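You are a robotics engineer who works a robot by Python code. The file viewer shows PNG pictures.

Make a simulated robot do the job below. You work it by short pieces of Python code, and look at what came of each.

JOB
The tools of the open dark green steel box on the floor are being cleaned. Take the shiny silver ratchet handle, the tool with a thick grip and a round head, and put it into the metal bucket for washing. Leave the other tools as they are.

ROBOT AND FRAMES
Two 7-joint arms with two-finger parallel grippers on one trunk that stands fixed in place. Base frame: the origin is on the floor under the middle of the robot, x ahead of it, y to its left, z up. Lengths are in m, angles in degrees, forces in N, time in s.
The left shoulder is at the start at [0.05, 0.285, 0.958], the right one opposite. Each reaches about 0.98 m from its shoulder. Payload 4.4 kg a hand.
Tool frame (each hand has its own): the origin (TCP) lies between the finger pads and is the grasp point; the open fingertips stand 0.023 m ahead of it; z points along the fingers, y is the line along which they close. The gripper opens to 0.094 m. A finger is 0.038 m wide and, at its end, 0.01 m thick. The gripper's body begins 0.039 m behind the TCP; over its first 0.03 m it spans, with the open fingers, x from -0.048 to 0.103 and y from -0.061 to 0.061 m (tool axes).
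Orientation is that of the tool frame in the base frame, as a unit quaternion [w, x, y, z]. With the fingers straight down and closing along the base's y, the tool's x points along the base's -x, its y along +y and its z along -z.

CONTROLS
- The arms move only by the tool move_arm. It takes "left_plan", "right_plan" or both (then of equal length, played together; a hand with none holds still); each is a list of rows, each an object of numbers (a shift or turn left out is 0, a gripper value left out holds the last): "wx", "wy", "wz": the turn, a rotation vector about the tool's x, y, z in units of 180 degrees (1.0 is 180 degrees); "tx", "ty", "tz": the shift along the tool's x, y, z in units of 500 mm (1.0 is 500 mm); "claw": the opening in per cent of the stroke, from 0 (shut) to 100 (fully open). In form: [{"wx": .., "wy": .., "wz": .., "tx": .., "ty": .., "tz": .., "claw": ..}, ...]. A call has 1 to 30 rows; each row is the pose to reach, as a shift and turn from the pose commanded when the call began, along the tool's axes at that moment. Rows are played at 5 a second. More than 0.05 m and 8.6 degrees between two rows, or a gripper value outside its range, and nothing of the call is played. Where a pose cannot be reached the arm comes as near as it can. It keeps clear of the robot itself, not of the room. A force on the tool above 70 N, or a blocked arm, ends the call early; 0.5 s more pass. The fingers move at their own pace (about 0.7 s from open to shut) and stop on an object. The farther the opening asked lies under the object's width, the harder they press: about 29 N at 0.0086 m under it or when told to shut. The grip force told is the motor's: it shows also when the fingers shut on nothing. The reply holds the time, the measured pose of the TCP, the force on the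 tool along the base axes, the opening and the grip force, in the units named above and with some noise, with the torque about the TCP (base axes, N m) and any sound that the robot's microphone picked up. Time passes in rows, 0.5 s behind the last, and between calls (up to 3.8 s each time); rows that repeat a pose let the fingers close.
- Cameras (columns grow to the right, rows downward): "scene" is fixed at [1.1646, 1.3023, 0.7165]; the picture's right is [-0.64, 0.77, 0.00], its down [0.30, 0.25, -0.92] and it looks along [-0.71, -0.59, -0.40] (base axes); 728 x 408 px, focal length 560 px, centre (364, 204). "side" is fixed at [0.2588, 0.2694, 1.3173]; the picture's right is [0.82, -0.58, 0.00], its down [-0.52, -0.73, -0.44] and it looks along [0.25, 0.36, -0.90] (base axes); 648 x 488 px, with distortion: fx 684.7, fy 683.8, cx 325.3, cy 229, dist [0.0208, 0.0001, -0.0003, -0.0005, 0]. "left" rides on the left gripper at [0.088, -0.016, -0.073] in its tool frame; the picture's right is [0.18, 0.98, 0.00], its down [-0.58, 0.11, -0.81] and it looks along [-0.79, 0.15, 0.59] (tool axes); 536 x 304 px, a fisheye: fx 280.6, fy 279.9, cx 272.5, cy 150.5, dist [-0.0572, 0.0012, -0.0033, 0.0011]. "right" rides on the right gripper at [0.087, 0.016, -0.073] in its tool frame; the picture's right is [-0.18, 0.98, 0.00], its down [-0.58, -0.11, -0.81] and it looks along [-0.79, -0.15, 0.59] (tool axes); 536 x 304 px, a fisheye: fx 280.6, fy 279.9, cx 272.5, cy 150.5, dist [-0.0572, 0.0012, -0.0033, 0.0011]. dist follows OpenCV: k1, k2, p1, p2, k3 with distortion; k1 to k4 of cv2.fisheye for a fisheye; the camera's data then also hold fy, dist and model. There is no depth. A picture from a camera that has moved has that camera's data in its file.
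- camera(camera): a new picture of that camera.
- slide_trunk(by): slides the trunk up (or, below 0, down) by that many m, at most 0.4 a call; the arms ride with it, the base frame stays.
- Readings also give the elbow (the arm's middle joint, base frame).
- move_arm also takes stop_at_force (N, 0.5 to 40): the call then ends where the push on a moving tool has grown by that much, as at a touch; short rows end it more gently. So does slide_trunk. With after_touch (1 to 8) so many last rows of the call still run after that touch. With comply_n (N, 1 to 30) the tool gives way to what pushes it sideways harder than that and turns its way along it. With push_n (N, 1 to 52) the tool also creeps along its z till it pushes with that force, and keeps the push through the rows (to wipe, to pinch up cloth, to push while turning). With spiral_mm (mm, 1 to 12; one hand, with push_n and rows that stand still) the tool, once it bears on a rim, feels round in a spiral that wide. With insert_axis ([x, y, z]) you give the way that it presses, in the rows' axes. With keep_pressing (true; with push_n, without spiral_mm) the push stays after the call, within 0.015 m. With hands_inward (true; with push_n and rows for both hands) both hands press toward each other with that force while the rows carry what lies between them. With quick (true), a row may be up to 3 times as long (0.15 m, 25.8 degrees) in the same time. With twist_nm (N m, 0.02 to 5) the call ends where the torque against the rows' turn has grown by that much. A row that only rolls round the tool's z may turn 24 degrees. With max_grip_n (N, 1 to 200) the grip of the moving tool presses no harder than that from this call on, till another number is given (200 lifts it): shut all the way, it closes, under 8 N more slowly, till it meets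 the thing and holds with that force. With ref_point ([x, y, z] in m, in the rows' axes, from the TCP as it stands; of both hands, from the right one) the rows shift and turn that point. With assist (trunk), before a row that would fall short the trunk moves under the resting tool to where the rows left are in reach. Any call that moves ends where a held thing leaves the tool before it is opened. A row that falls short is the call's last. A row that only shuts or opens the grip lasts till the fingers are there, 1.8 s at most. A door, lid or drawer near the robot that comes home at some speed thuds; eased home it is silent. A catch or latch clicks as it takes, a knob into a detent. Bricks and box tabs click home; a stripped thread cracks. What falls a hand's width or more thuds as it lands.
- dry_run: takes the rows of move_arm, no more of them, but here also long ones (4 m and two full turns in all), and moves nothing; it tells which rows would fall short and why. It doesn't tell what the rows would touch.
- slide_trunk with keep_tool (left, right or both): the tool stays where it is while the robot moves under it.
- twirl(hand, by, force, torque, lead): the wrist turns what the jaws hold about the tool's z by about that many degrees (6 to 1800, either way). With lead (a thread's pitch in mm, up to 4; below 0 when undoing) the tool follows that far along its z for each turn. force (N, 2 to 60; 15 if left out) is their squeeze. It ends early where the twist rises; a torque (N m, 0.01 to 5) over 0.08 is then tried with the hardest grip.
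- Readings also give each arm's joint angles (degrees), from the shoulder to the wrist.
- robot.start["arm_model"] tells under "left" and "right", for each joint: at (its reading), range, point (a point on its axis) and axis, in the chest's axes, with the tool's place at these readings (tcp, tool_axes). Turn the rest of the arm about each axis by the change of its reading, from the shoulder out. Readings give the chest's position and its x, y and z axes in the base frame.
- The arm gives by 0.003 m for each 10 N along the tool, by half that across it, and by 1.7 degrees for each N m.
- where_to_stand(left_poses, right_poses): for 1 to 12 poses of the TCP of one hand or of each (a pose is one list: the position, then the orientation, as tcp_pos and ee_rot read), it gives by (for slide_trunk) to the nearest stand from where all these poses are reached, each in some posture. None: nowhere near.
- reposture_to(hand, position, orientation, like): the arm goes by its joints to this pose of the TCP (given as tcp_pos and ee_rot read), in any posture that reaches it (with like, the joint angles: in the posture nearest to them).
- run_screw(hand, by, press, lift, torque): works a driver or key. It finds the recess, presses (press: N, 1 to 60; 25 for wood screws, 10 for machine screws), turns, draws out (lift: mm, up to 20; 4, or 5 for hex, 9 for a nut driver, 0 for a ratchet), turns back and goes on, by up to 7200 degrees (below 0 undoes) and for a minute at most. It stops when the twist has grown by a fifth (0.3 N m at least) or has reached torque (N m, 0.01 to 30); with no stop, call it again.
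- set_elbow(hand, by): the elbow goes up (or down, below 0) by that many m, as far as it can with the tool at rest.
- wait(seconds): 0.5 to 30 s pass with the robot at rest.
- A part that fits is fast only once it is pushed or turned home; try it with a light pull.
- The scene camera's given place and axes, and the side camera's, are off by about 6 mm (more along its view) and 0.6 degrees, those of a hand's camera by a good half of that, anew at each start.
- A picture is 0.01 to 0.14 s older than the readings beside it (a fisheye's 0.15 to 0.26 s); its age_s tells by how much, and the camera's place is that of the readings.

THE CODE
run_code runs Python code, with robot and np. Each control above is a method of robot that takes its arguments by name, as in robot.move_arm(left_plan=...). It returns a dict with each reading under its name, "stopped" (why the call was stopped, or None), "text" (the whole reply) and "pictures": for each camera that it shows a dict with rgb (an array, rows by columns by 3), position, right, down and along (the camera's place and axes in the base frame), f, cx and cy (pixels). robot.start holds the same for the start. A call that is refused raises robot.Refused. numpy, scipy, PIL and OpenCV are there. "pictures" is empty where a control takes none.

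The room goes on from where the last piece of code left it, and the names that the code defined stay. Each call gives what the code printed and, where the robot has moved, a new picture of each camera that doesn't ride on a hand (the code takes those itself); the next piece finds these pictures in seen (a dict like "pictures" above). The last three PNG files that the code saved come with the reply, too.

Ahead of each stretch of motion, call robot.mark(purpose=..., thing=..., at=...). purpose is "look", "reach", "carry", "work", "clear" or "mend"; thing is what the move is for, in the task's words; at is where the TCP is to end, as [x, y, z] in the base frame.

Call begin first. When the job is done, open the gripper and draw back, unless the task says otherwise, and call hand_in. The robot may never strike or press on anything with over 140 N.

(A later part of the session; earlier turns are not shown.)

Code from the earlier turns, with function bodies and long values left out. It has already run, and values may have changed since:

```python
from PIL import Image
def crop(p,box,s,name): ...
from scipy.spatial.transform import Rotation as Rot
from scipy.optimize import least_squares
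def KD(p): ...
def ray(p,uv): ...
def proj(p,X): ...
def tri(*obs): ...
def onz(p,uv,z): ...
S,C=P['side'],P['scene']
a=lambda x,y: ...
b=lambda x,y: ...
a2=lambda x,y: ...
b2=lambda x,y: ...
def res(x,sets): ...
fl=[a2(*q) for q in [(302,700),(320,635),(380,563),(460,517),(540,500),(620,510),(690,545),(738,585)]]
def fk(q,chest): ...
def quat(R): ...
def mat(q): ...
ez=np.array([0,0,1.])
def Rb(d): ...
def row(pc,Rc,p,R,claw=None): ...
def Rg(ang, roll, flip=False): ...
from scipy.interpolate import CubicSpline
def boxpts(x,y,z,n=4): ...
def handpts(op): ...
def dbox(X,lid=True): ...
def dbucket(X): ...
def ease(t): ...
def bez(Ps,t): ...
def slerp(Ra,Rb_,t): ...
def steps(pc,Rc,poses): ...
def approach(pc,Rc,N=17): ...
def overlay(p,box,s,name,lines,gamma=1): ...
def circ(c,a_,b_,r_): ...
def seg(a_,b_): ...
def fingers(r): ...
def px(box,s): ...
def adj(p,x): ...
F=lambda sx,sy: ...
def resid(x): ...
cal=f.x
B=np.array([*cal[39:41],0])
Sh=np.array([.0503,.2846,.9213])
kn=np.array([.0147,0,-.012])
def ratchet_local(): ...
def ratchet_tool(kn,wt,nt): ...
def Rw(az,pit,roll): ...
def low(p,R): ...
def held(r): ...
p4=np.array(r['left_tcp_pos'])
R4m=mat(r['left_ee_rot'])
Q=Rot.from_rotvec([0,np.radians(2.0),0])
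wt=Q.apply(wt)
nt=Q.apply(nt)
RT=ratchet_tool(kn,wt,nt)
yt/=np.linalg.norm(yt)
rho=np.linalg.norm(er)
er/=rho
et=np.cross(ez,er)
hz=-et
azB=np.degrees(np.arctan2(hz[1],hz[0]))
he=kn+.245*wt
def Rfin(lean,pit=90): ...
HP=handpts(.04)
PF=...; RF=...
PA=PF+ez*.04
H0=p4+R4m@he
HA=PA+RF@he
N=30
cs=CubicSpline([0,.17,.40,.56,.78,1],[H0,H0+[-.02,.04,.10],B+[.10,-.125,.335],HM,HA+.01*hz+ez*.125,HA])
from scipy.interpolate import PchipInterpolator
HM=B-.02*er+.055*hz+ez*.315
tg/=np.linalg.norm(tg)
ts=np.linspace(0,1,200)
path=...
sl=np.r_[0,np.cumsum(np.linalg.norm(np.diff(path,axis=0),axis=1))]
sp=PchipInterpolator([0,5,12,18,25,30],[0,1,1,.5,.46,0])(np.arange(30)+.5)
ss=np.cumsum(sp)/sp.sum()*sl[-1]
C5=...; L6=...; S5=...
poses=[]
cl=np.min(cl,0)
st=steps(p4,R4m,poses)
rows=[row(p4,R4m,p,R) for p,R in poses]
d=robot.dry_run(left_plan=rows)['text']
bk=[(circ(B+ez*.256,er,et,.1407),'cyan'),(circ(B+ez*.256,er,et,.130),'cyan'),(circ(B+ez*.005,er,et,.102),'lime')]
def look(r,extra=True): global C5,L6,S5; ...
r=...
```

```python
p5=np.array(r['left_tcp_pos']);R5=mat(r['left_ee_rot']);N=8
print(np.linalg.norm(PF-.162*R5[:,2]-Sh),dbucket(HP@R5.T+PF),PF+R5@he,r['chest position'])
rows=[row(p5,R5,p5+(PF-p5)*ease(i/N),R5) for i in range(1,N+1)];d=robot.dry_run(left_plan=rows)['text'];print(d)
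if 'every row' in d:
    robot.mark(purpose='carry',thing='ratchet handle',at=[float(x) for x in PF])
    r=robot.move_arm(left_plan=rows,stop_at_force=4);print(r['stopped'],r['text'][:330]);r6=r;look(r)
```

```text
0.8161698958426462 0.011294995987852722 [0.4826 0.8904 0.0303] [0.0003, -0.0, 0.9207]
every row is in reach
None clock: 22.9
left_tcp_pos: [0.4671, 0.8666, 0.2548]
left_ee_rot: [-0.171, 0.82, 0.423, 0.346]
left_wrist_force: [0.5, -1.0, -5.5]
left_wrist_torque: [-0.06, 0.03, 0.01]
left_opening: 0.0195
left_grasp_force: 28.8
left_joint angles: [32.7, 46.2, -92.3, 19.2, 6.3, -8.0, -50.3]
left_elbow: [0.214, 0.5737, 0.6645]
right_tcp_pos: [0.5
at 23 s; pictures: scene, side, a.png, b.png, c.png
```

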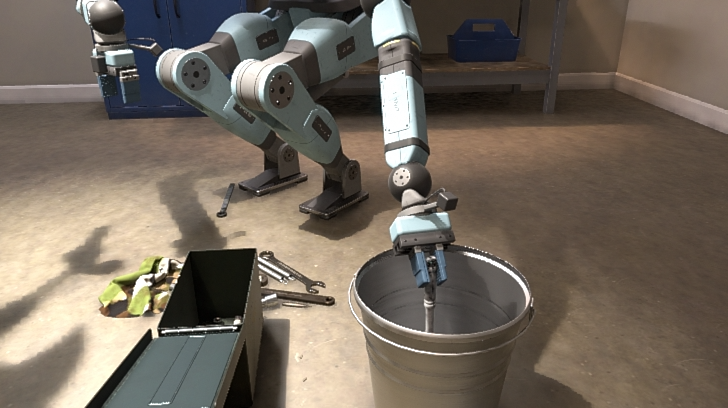

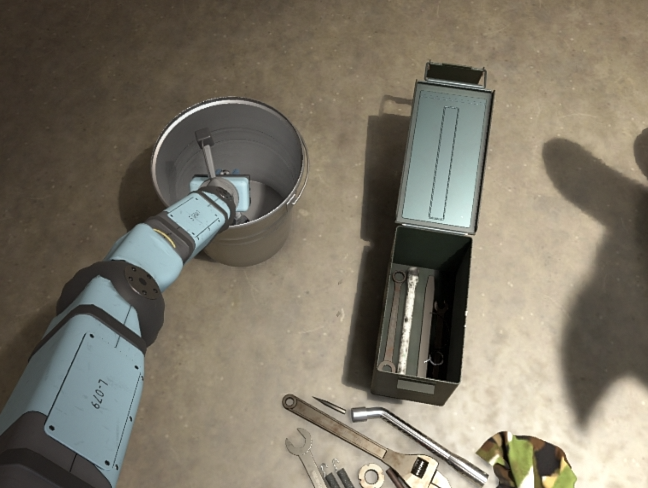

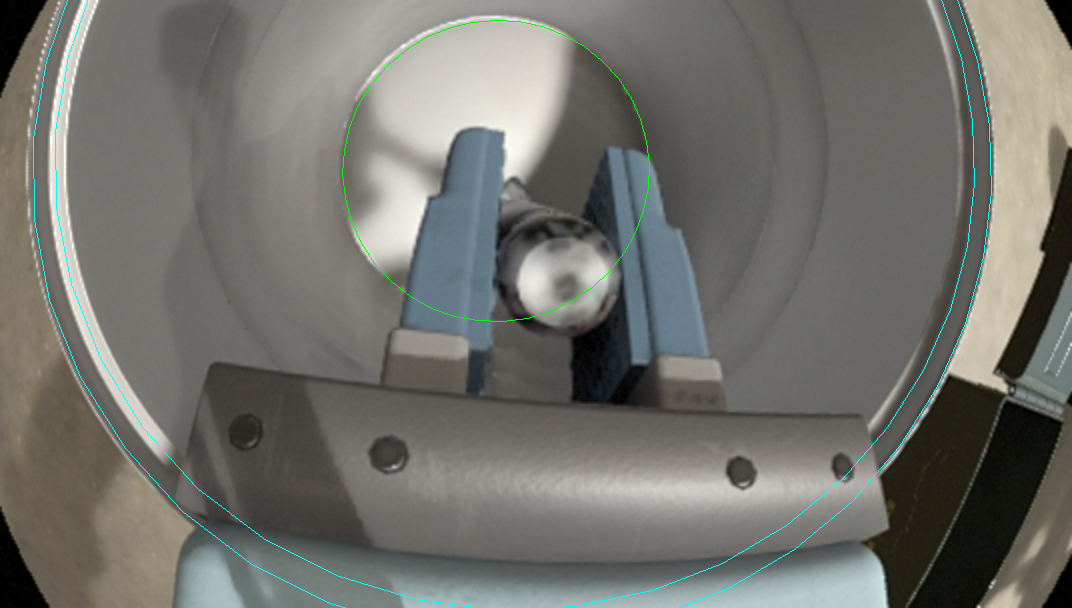

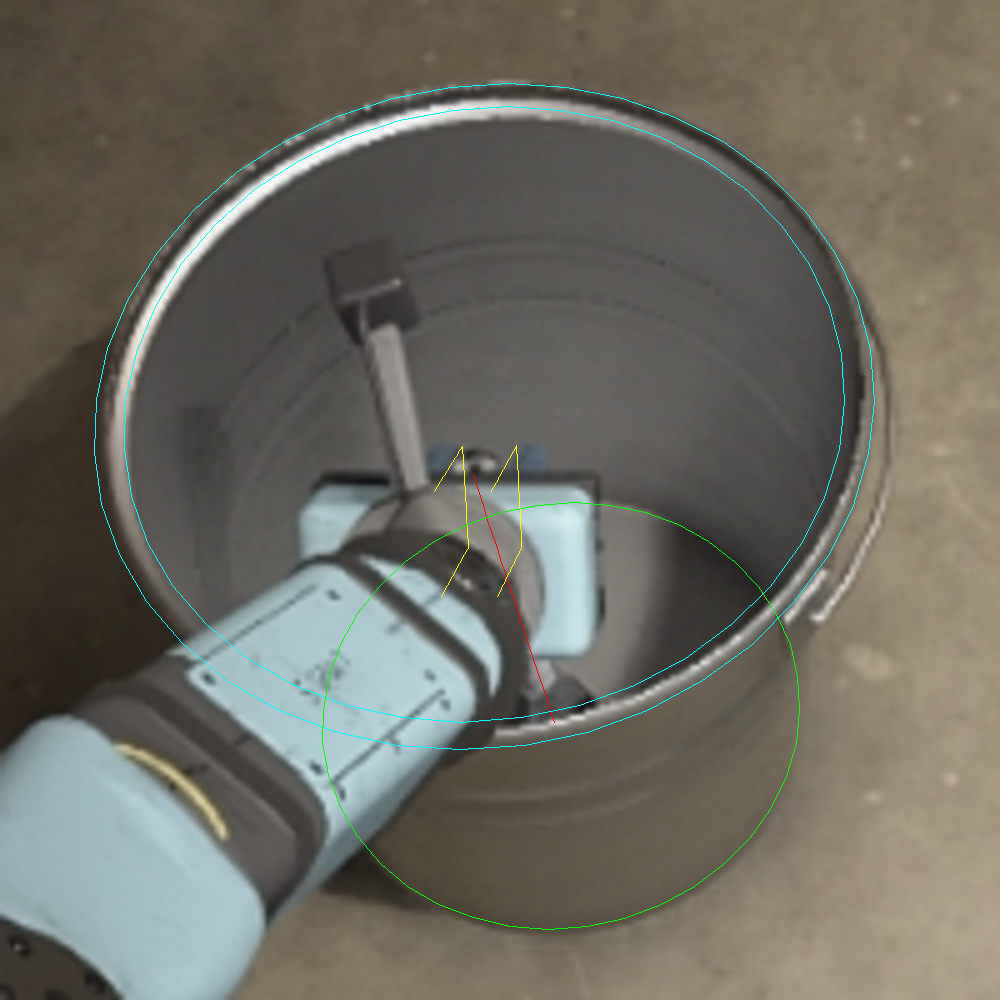

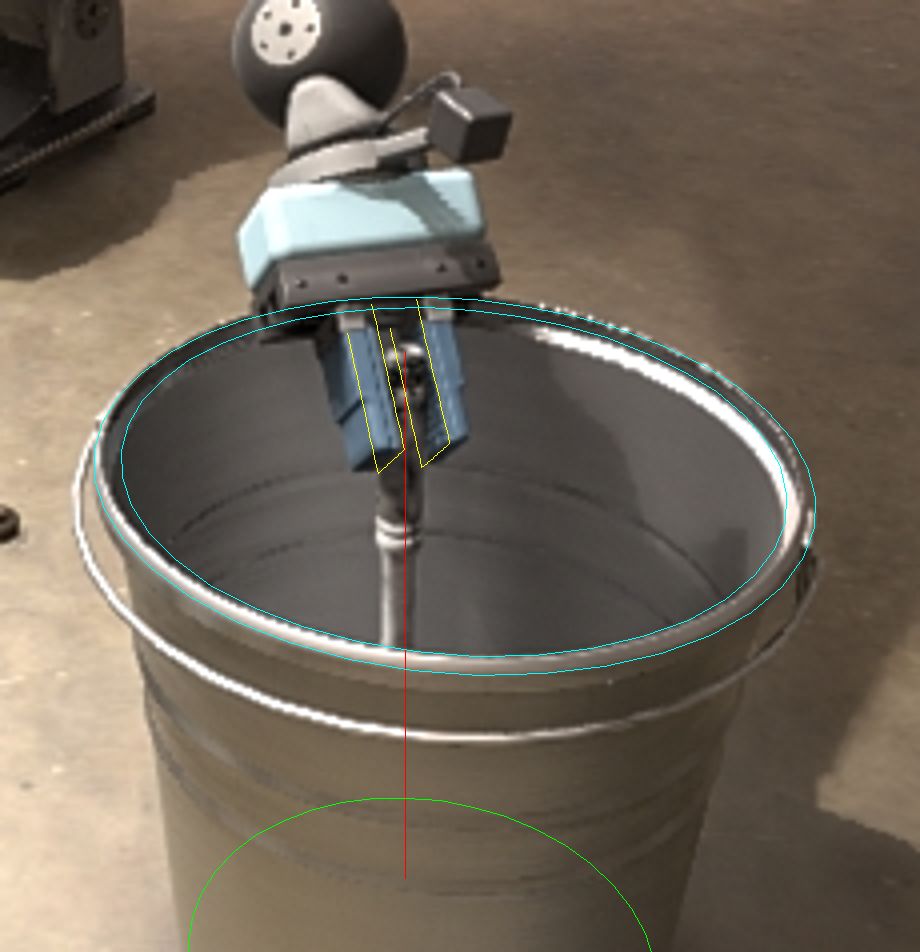

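```python
p6=np.array(r['left_tcp_pos'])
robot.mark(purpose='clear',thing='ratchet handle',at=[float(x) for x in p6])
r=robot.move_arm(left_plan=[dict(claw=32.)]);print(r['stopped'],r['text']);look(r,False)
```

```text
None clock: 24.0
left_tcp_pos: [0.4671, 0.8668, 0.2549]
left_ee_rot: [-0.171, 0.819, 0.425, 0.345]
left_wrist_force: [-0.7, 0.2, -1.2]
left_mean force: [-0.21, -0.09, -1.07]
left_wrist_torque: [0.0, -0.03, 0.0]
left_opening: 0.0304
left_grasp_force: 0.3
left_joint angles: [32.7, 45.8, -92.5, 18.5, 6.7, -7.6, -50.4]
left_elbow: [0.2145, 0.5732, 0.6616]
right_tcp_pos: [0.5109, 0.0098, 0.4561]
right_ee_rot: [-0.001, 0.0, 1.0, 0.0]
right_wrist_force: [-0.3, 0.5, -0.3]
right_mean force: [0.2, 0.11, -0.02]
right_wrist_torque: [0.01, 0.0, -0.02]
right_opening: 0.0941
right_grasp_force: 0.0
right_joint angles: [45.6, 12.4, -75.4, 86.3, -133.2, 89.5, -111.7]
right_elbow: [0.3494, -0.3551, 0.6341]
left joints allow a turn about the tool's z of: [190.0, -360.0]
trunk travel left (down, up): [0.0, 0.563]
chest position: [0.0, -0.0005, 0.9207]
chest axes: [[1.0, 0.0, 0.0], [0.0, 1.0, 0.0], [0.0, 0.0, 1.0]]
at 24 s; pictures: scene, side, a.png, b.png, c.png
```

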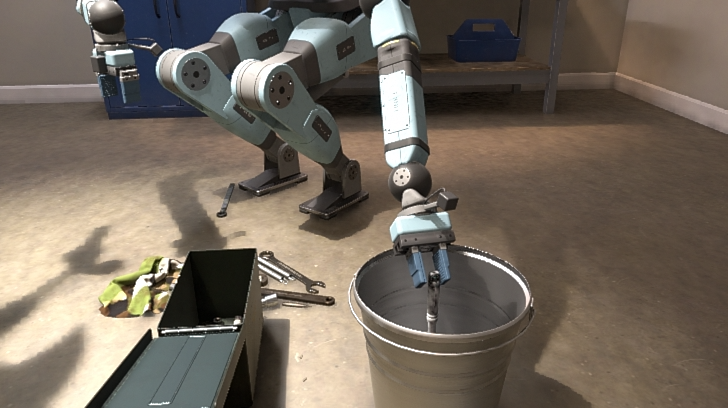

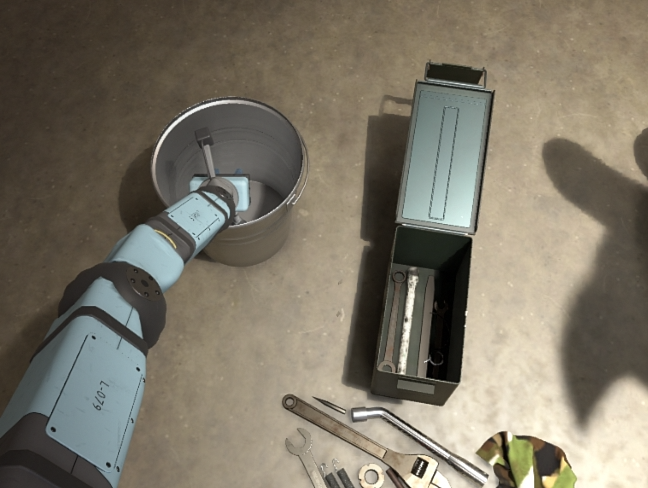

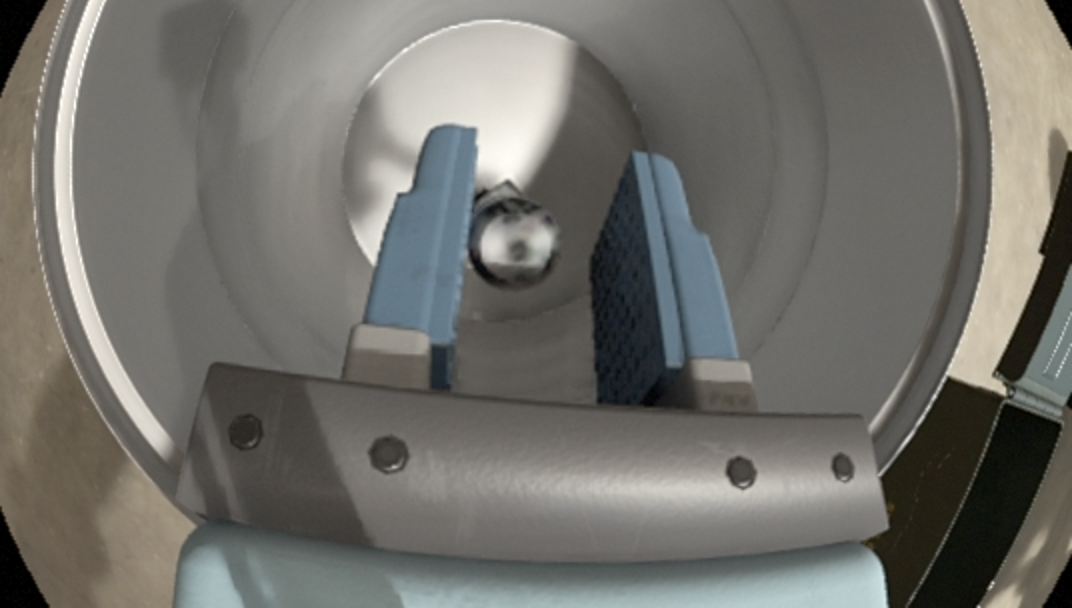

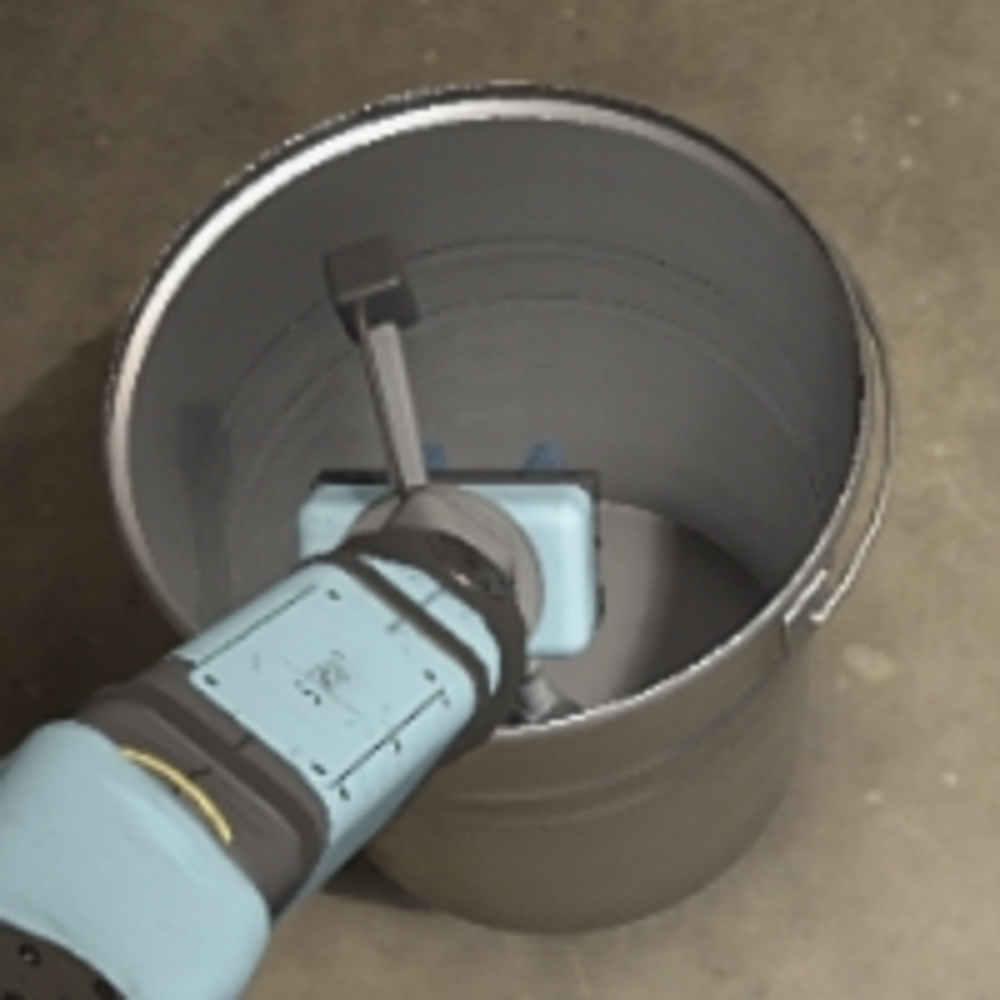

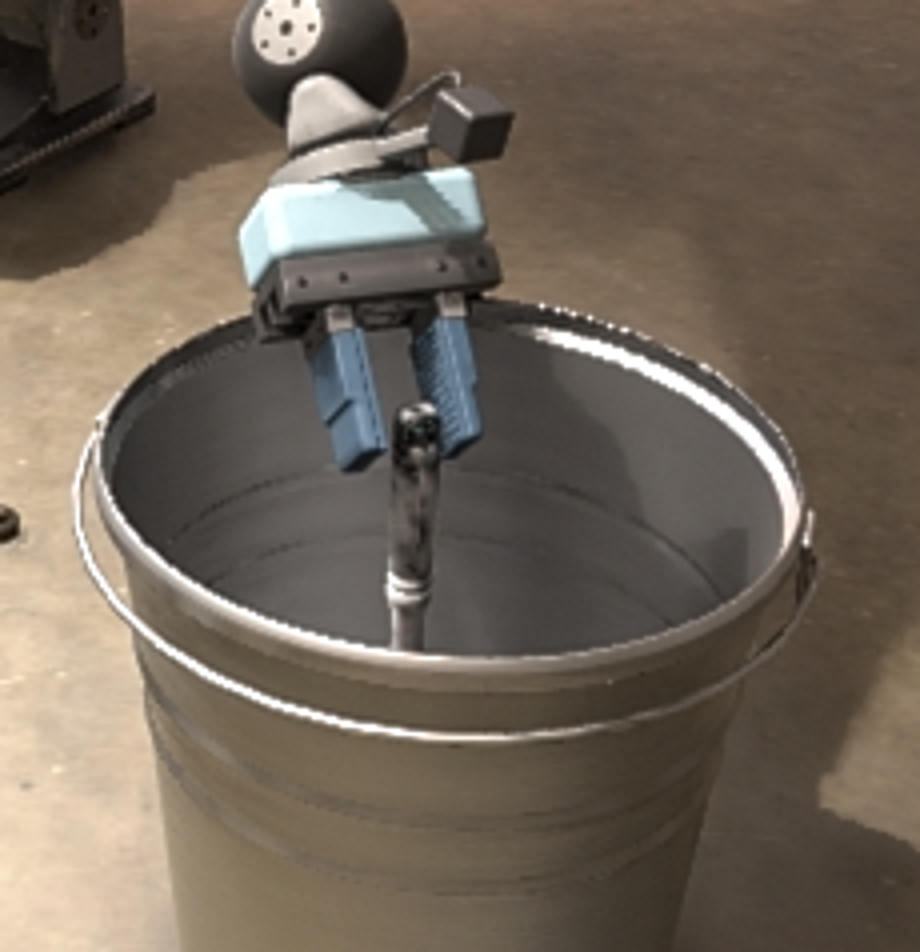

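```python
p7=np.array(r['left_tcp_pos']);R7=mat(r['left_ee_rot']);E=p7+ez*.17-er*.13;N=12
poses=[(bez([p7,p7+ez*.07-er*.03,E],ease(i/N)),R7) for i in range(1,N+1)];cw_=[min(100,32+68*(i+1)/7) for i in range(N)]
cl=min(dbucket(handpts(.094*c/100)@R.T+p) for (p,R),c in zip(poses,cw_));print(cl,steps(p7,R7,poses))
if cl>.008:
    robot.mark(purpose='clear',thing='ratchet handle',at=[float(x) for x in E])
    r=robot.move_arm(left_plan=[row(p7,R7,p,R,c) for (p,R),c in zip(poses,cw_)]);print(r['stopped'],r['text']);look(r,False)
```

```text
0.012861610784435002 (np.float64(0.02889397908396954), np.float64(0.0))
None clock: 26.8
left_tcp_pos: [0.3902, 0.7603, 0.4244]
left_ee_rot: [-0.17, 0.819, 0.424, 0.348]
left_wrist_force: [0.3, -0.3, 0.8]
left_wrist_torque: [0.01, -0.01, 0.01]
left_opening: 0.0932
left_grasp_force: 0.0
left_joint angles: [34.5, 83.1, -89.1, 90.5, 4.7, -42.6, -51.3]
left_elbow: [0.0876, 0.7006, 0.8598]
right_tcp_pos: [0.5109, 0.0098, 0.4562]
right_ee_rot: [-0.001, 0.0, 1.0, 0.0]
right_wrist_force: [0.2, 0.5, -0.5]
right_wrist_torque: [0.02, -0.01, 0.02]
right_opening: 0.0941
right_grasp_force: 0.1
right_joint angles: [45.6, 12.4, -75.4, 86.3, -133.2, 89.5, -111.7]
right_elbow: [0.3494, -0.3551, 0.6341]
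left joints allow a turn about the tool's z of: [120.0, -230.0]
trunk travel left (down, up): [0.0, 0.563]
chest position: [0.0, -0.0005, 0.9207]
chest axes: [[1.0, 0.0, 0.0], [0.0, 1.0, 0.0001], [0.0, -0.0001, 1.0]]
at 27 s; pictures: scene, side, a.png, b.png, c.png
```

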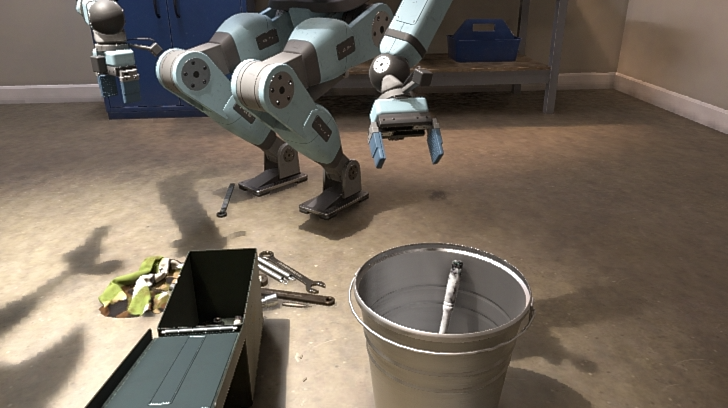

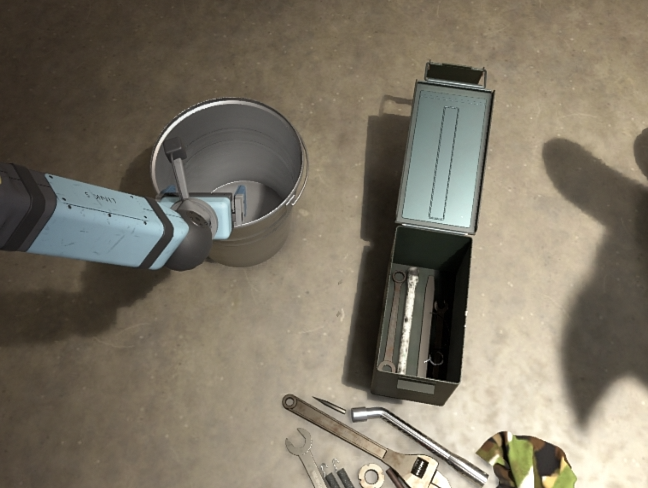

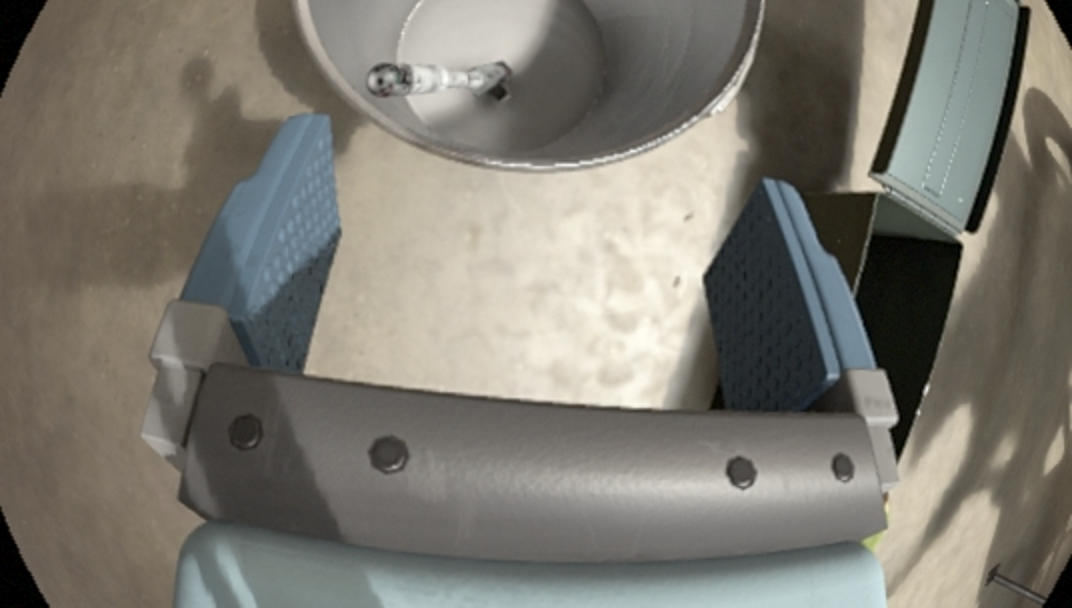

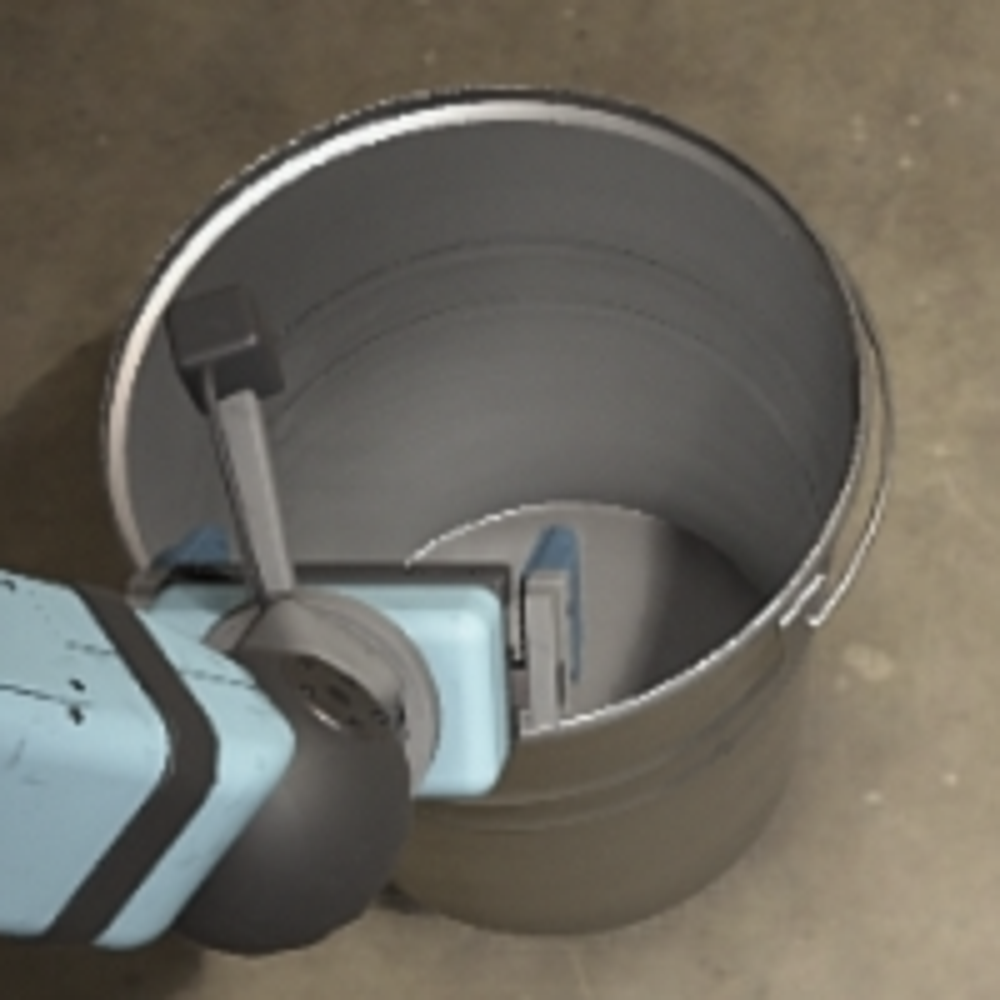

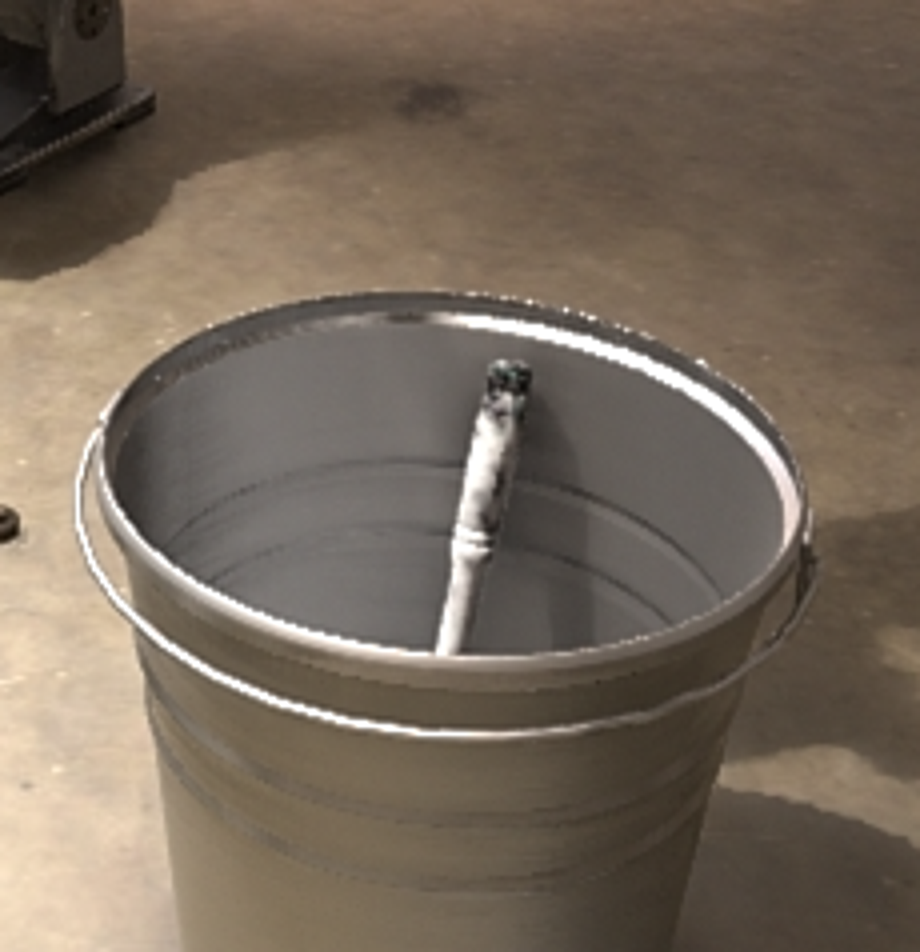

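```python
Sf=robot.camera(camera='side')['pictures']['side'];Cf=robot.camera(camera='scene')['pictures']['scene']
print('knob',tri((C5,px((330,170),4)(510,376)),(L6,(384/2-.5,80/2-.5))))
im=np.hstack([S['rgb'][50:488,270:600],Sf['rgb'][50:488,270:600]]);Image.fromarray(im).resize((im.shape[1]*2,im.shape[0]*2),Image.BICUBIC).save('a.png')
im=np.hstack([x['rgb'][230:408,340:545] for x in (C,C5,Cf)]);Image.fromarray(im).resize((im.shape[1]*2,im.shape[0]*2),Image.BICUBIC).save('b.png')
```

```text
knob (array([0.3788, 0.8682, 0.2313]), [0.0009275527416886169, 0.0009275527416886695])
at 27 s; pictures: a.png, b.png
```

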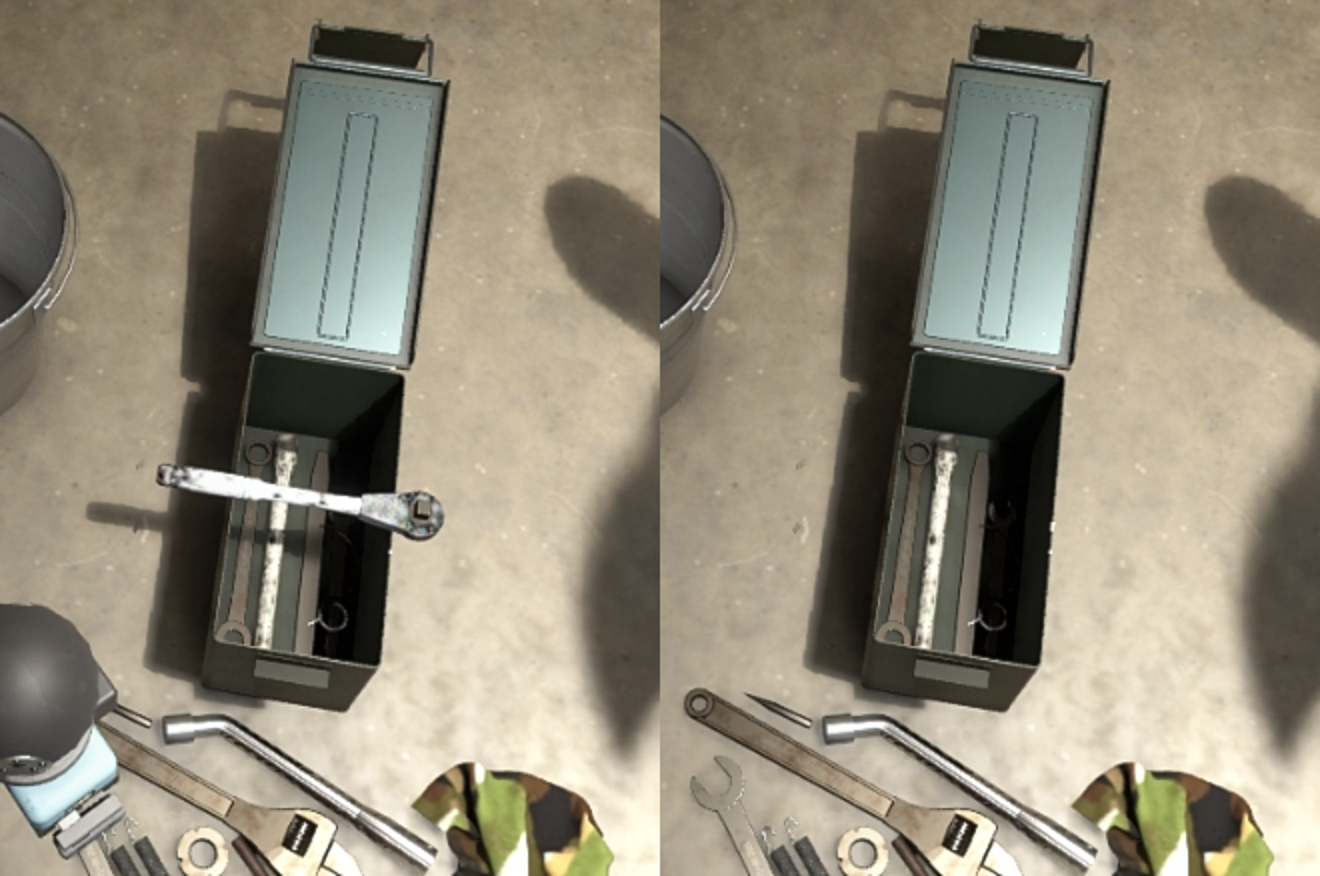

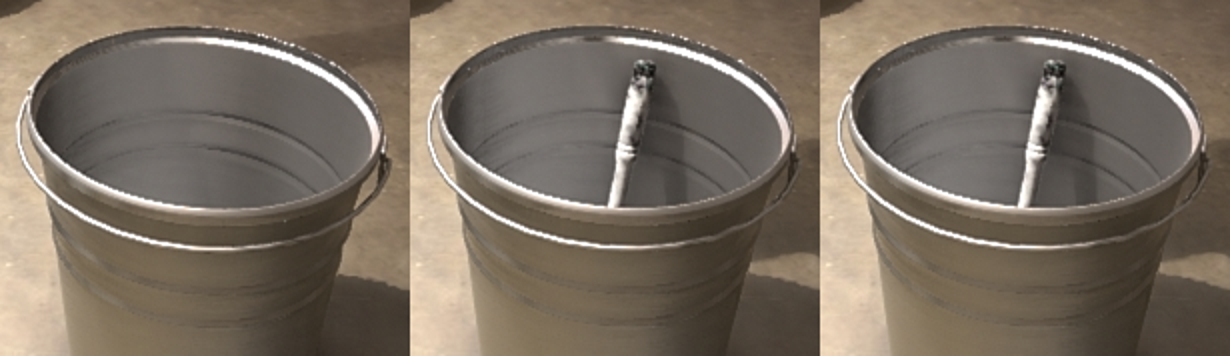

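Request:
hand_in()

```text
Handed in.
```

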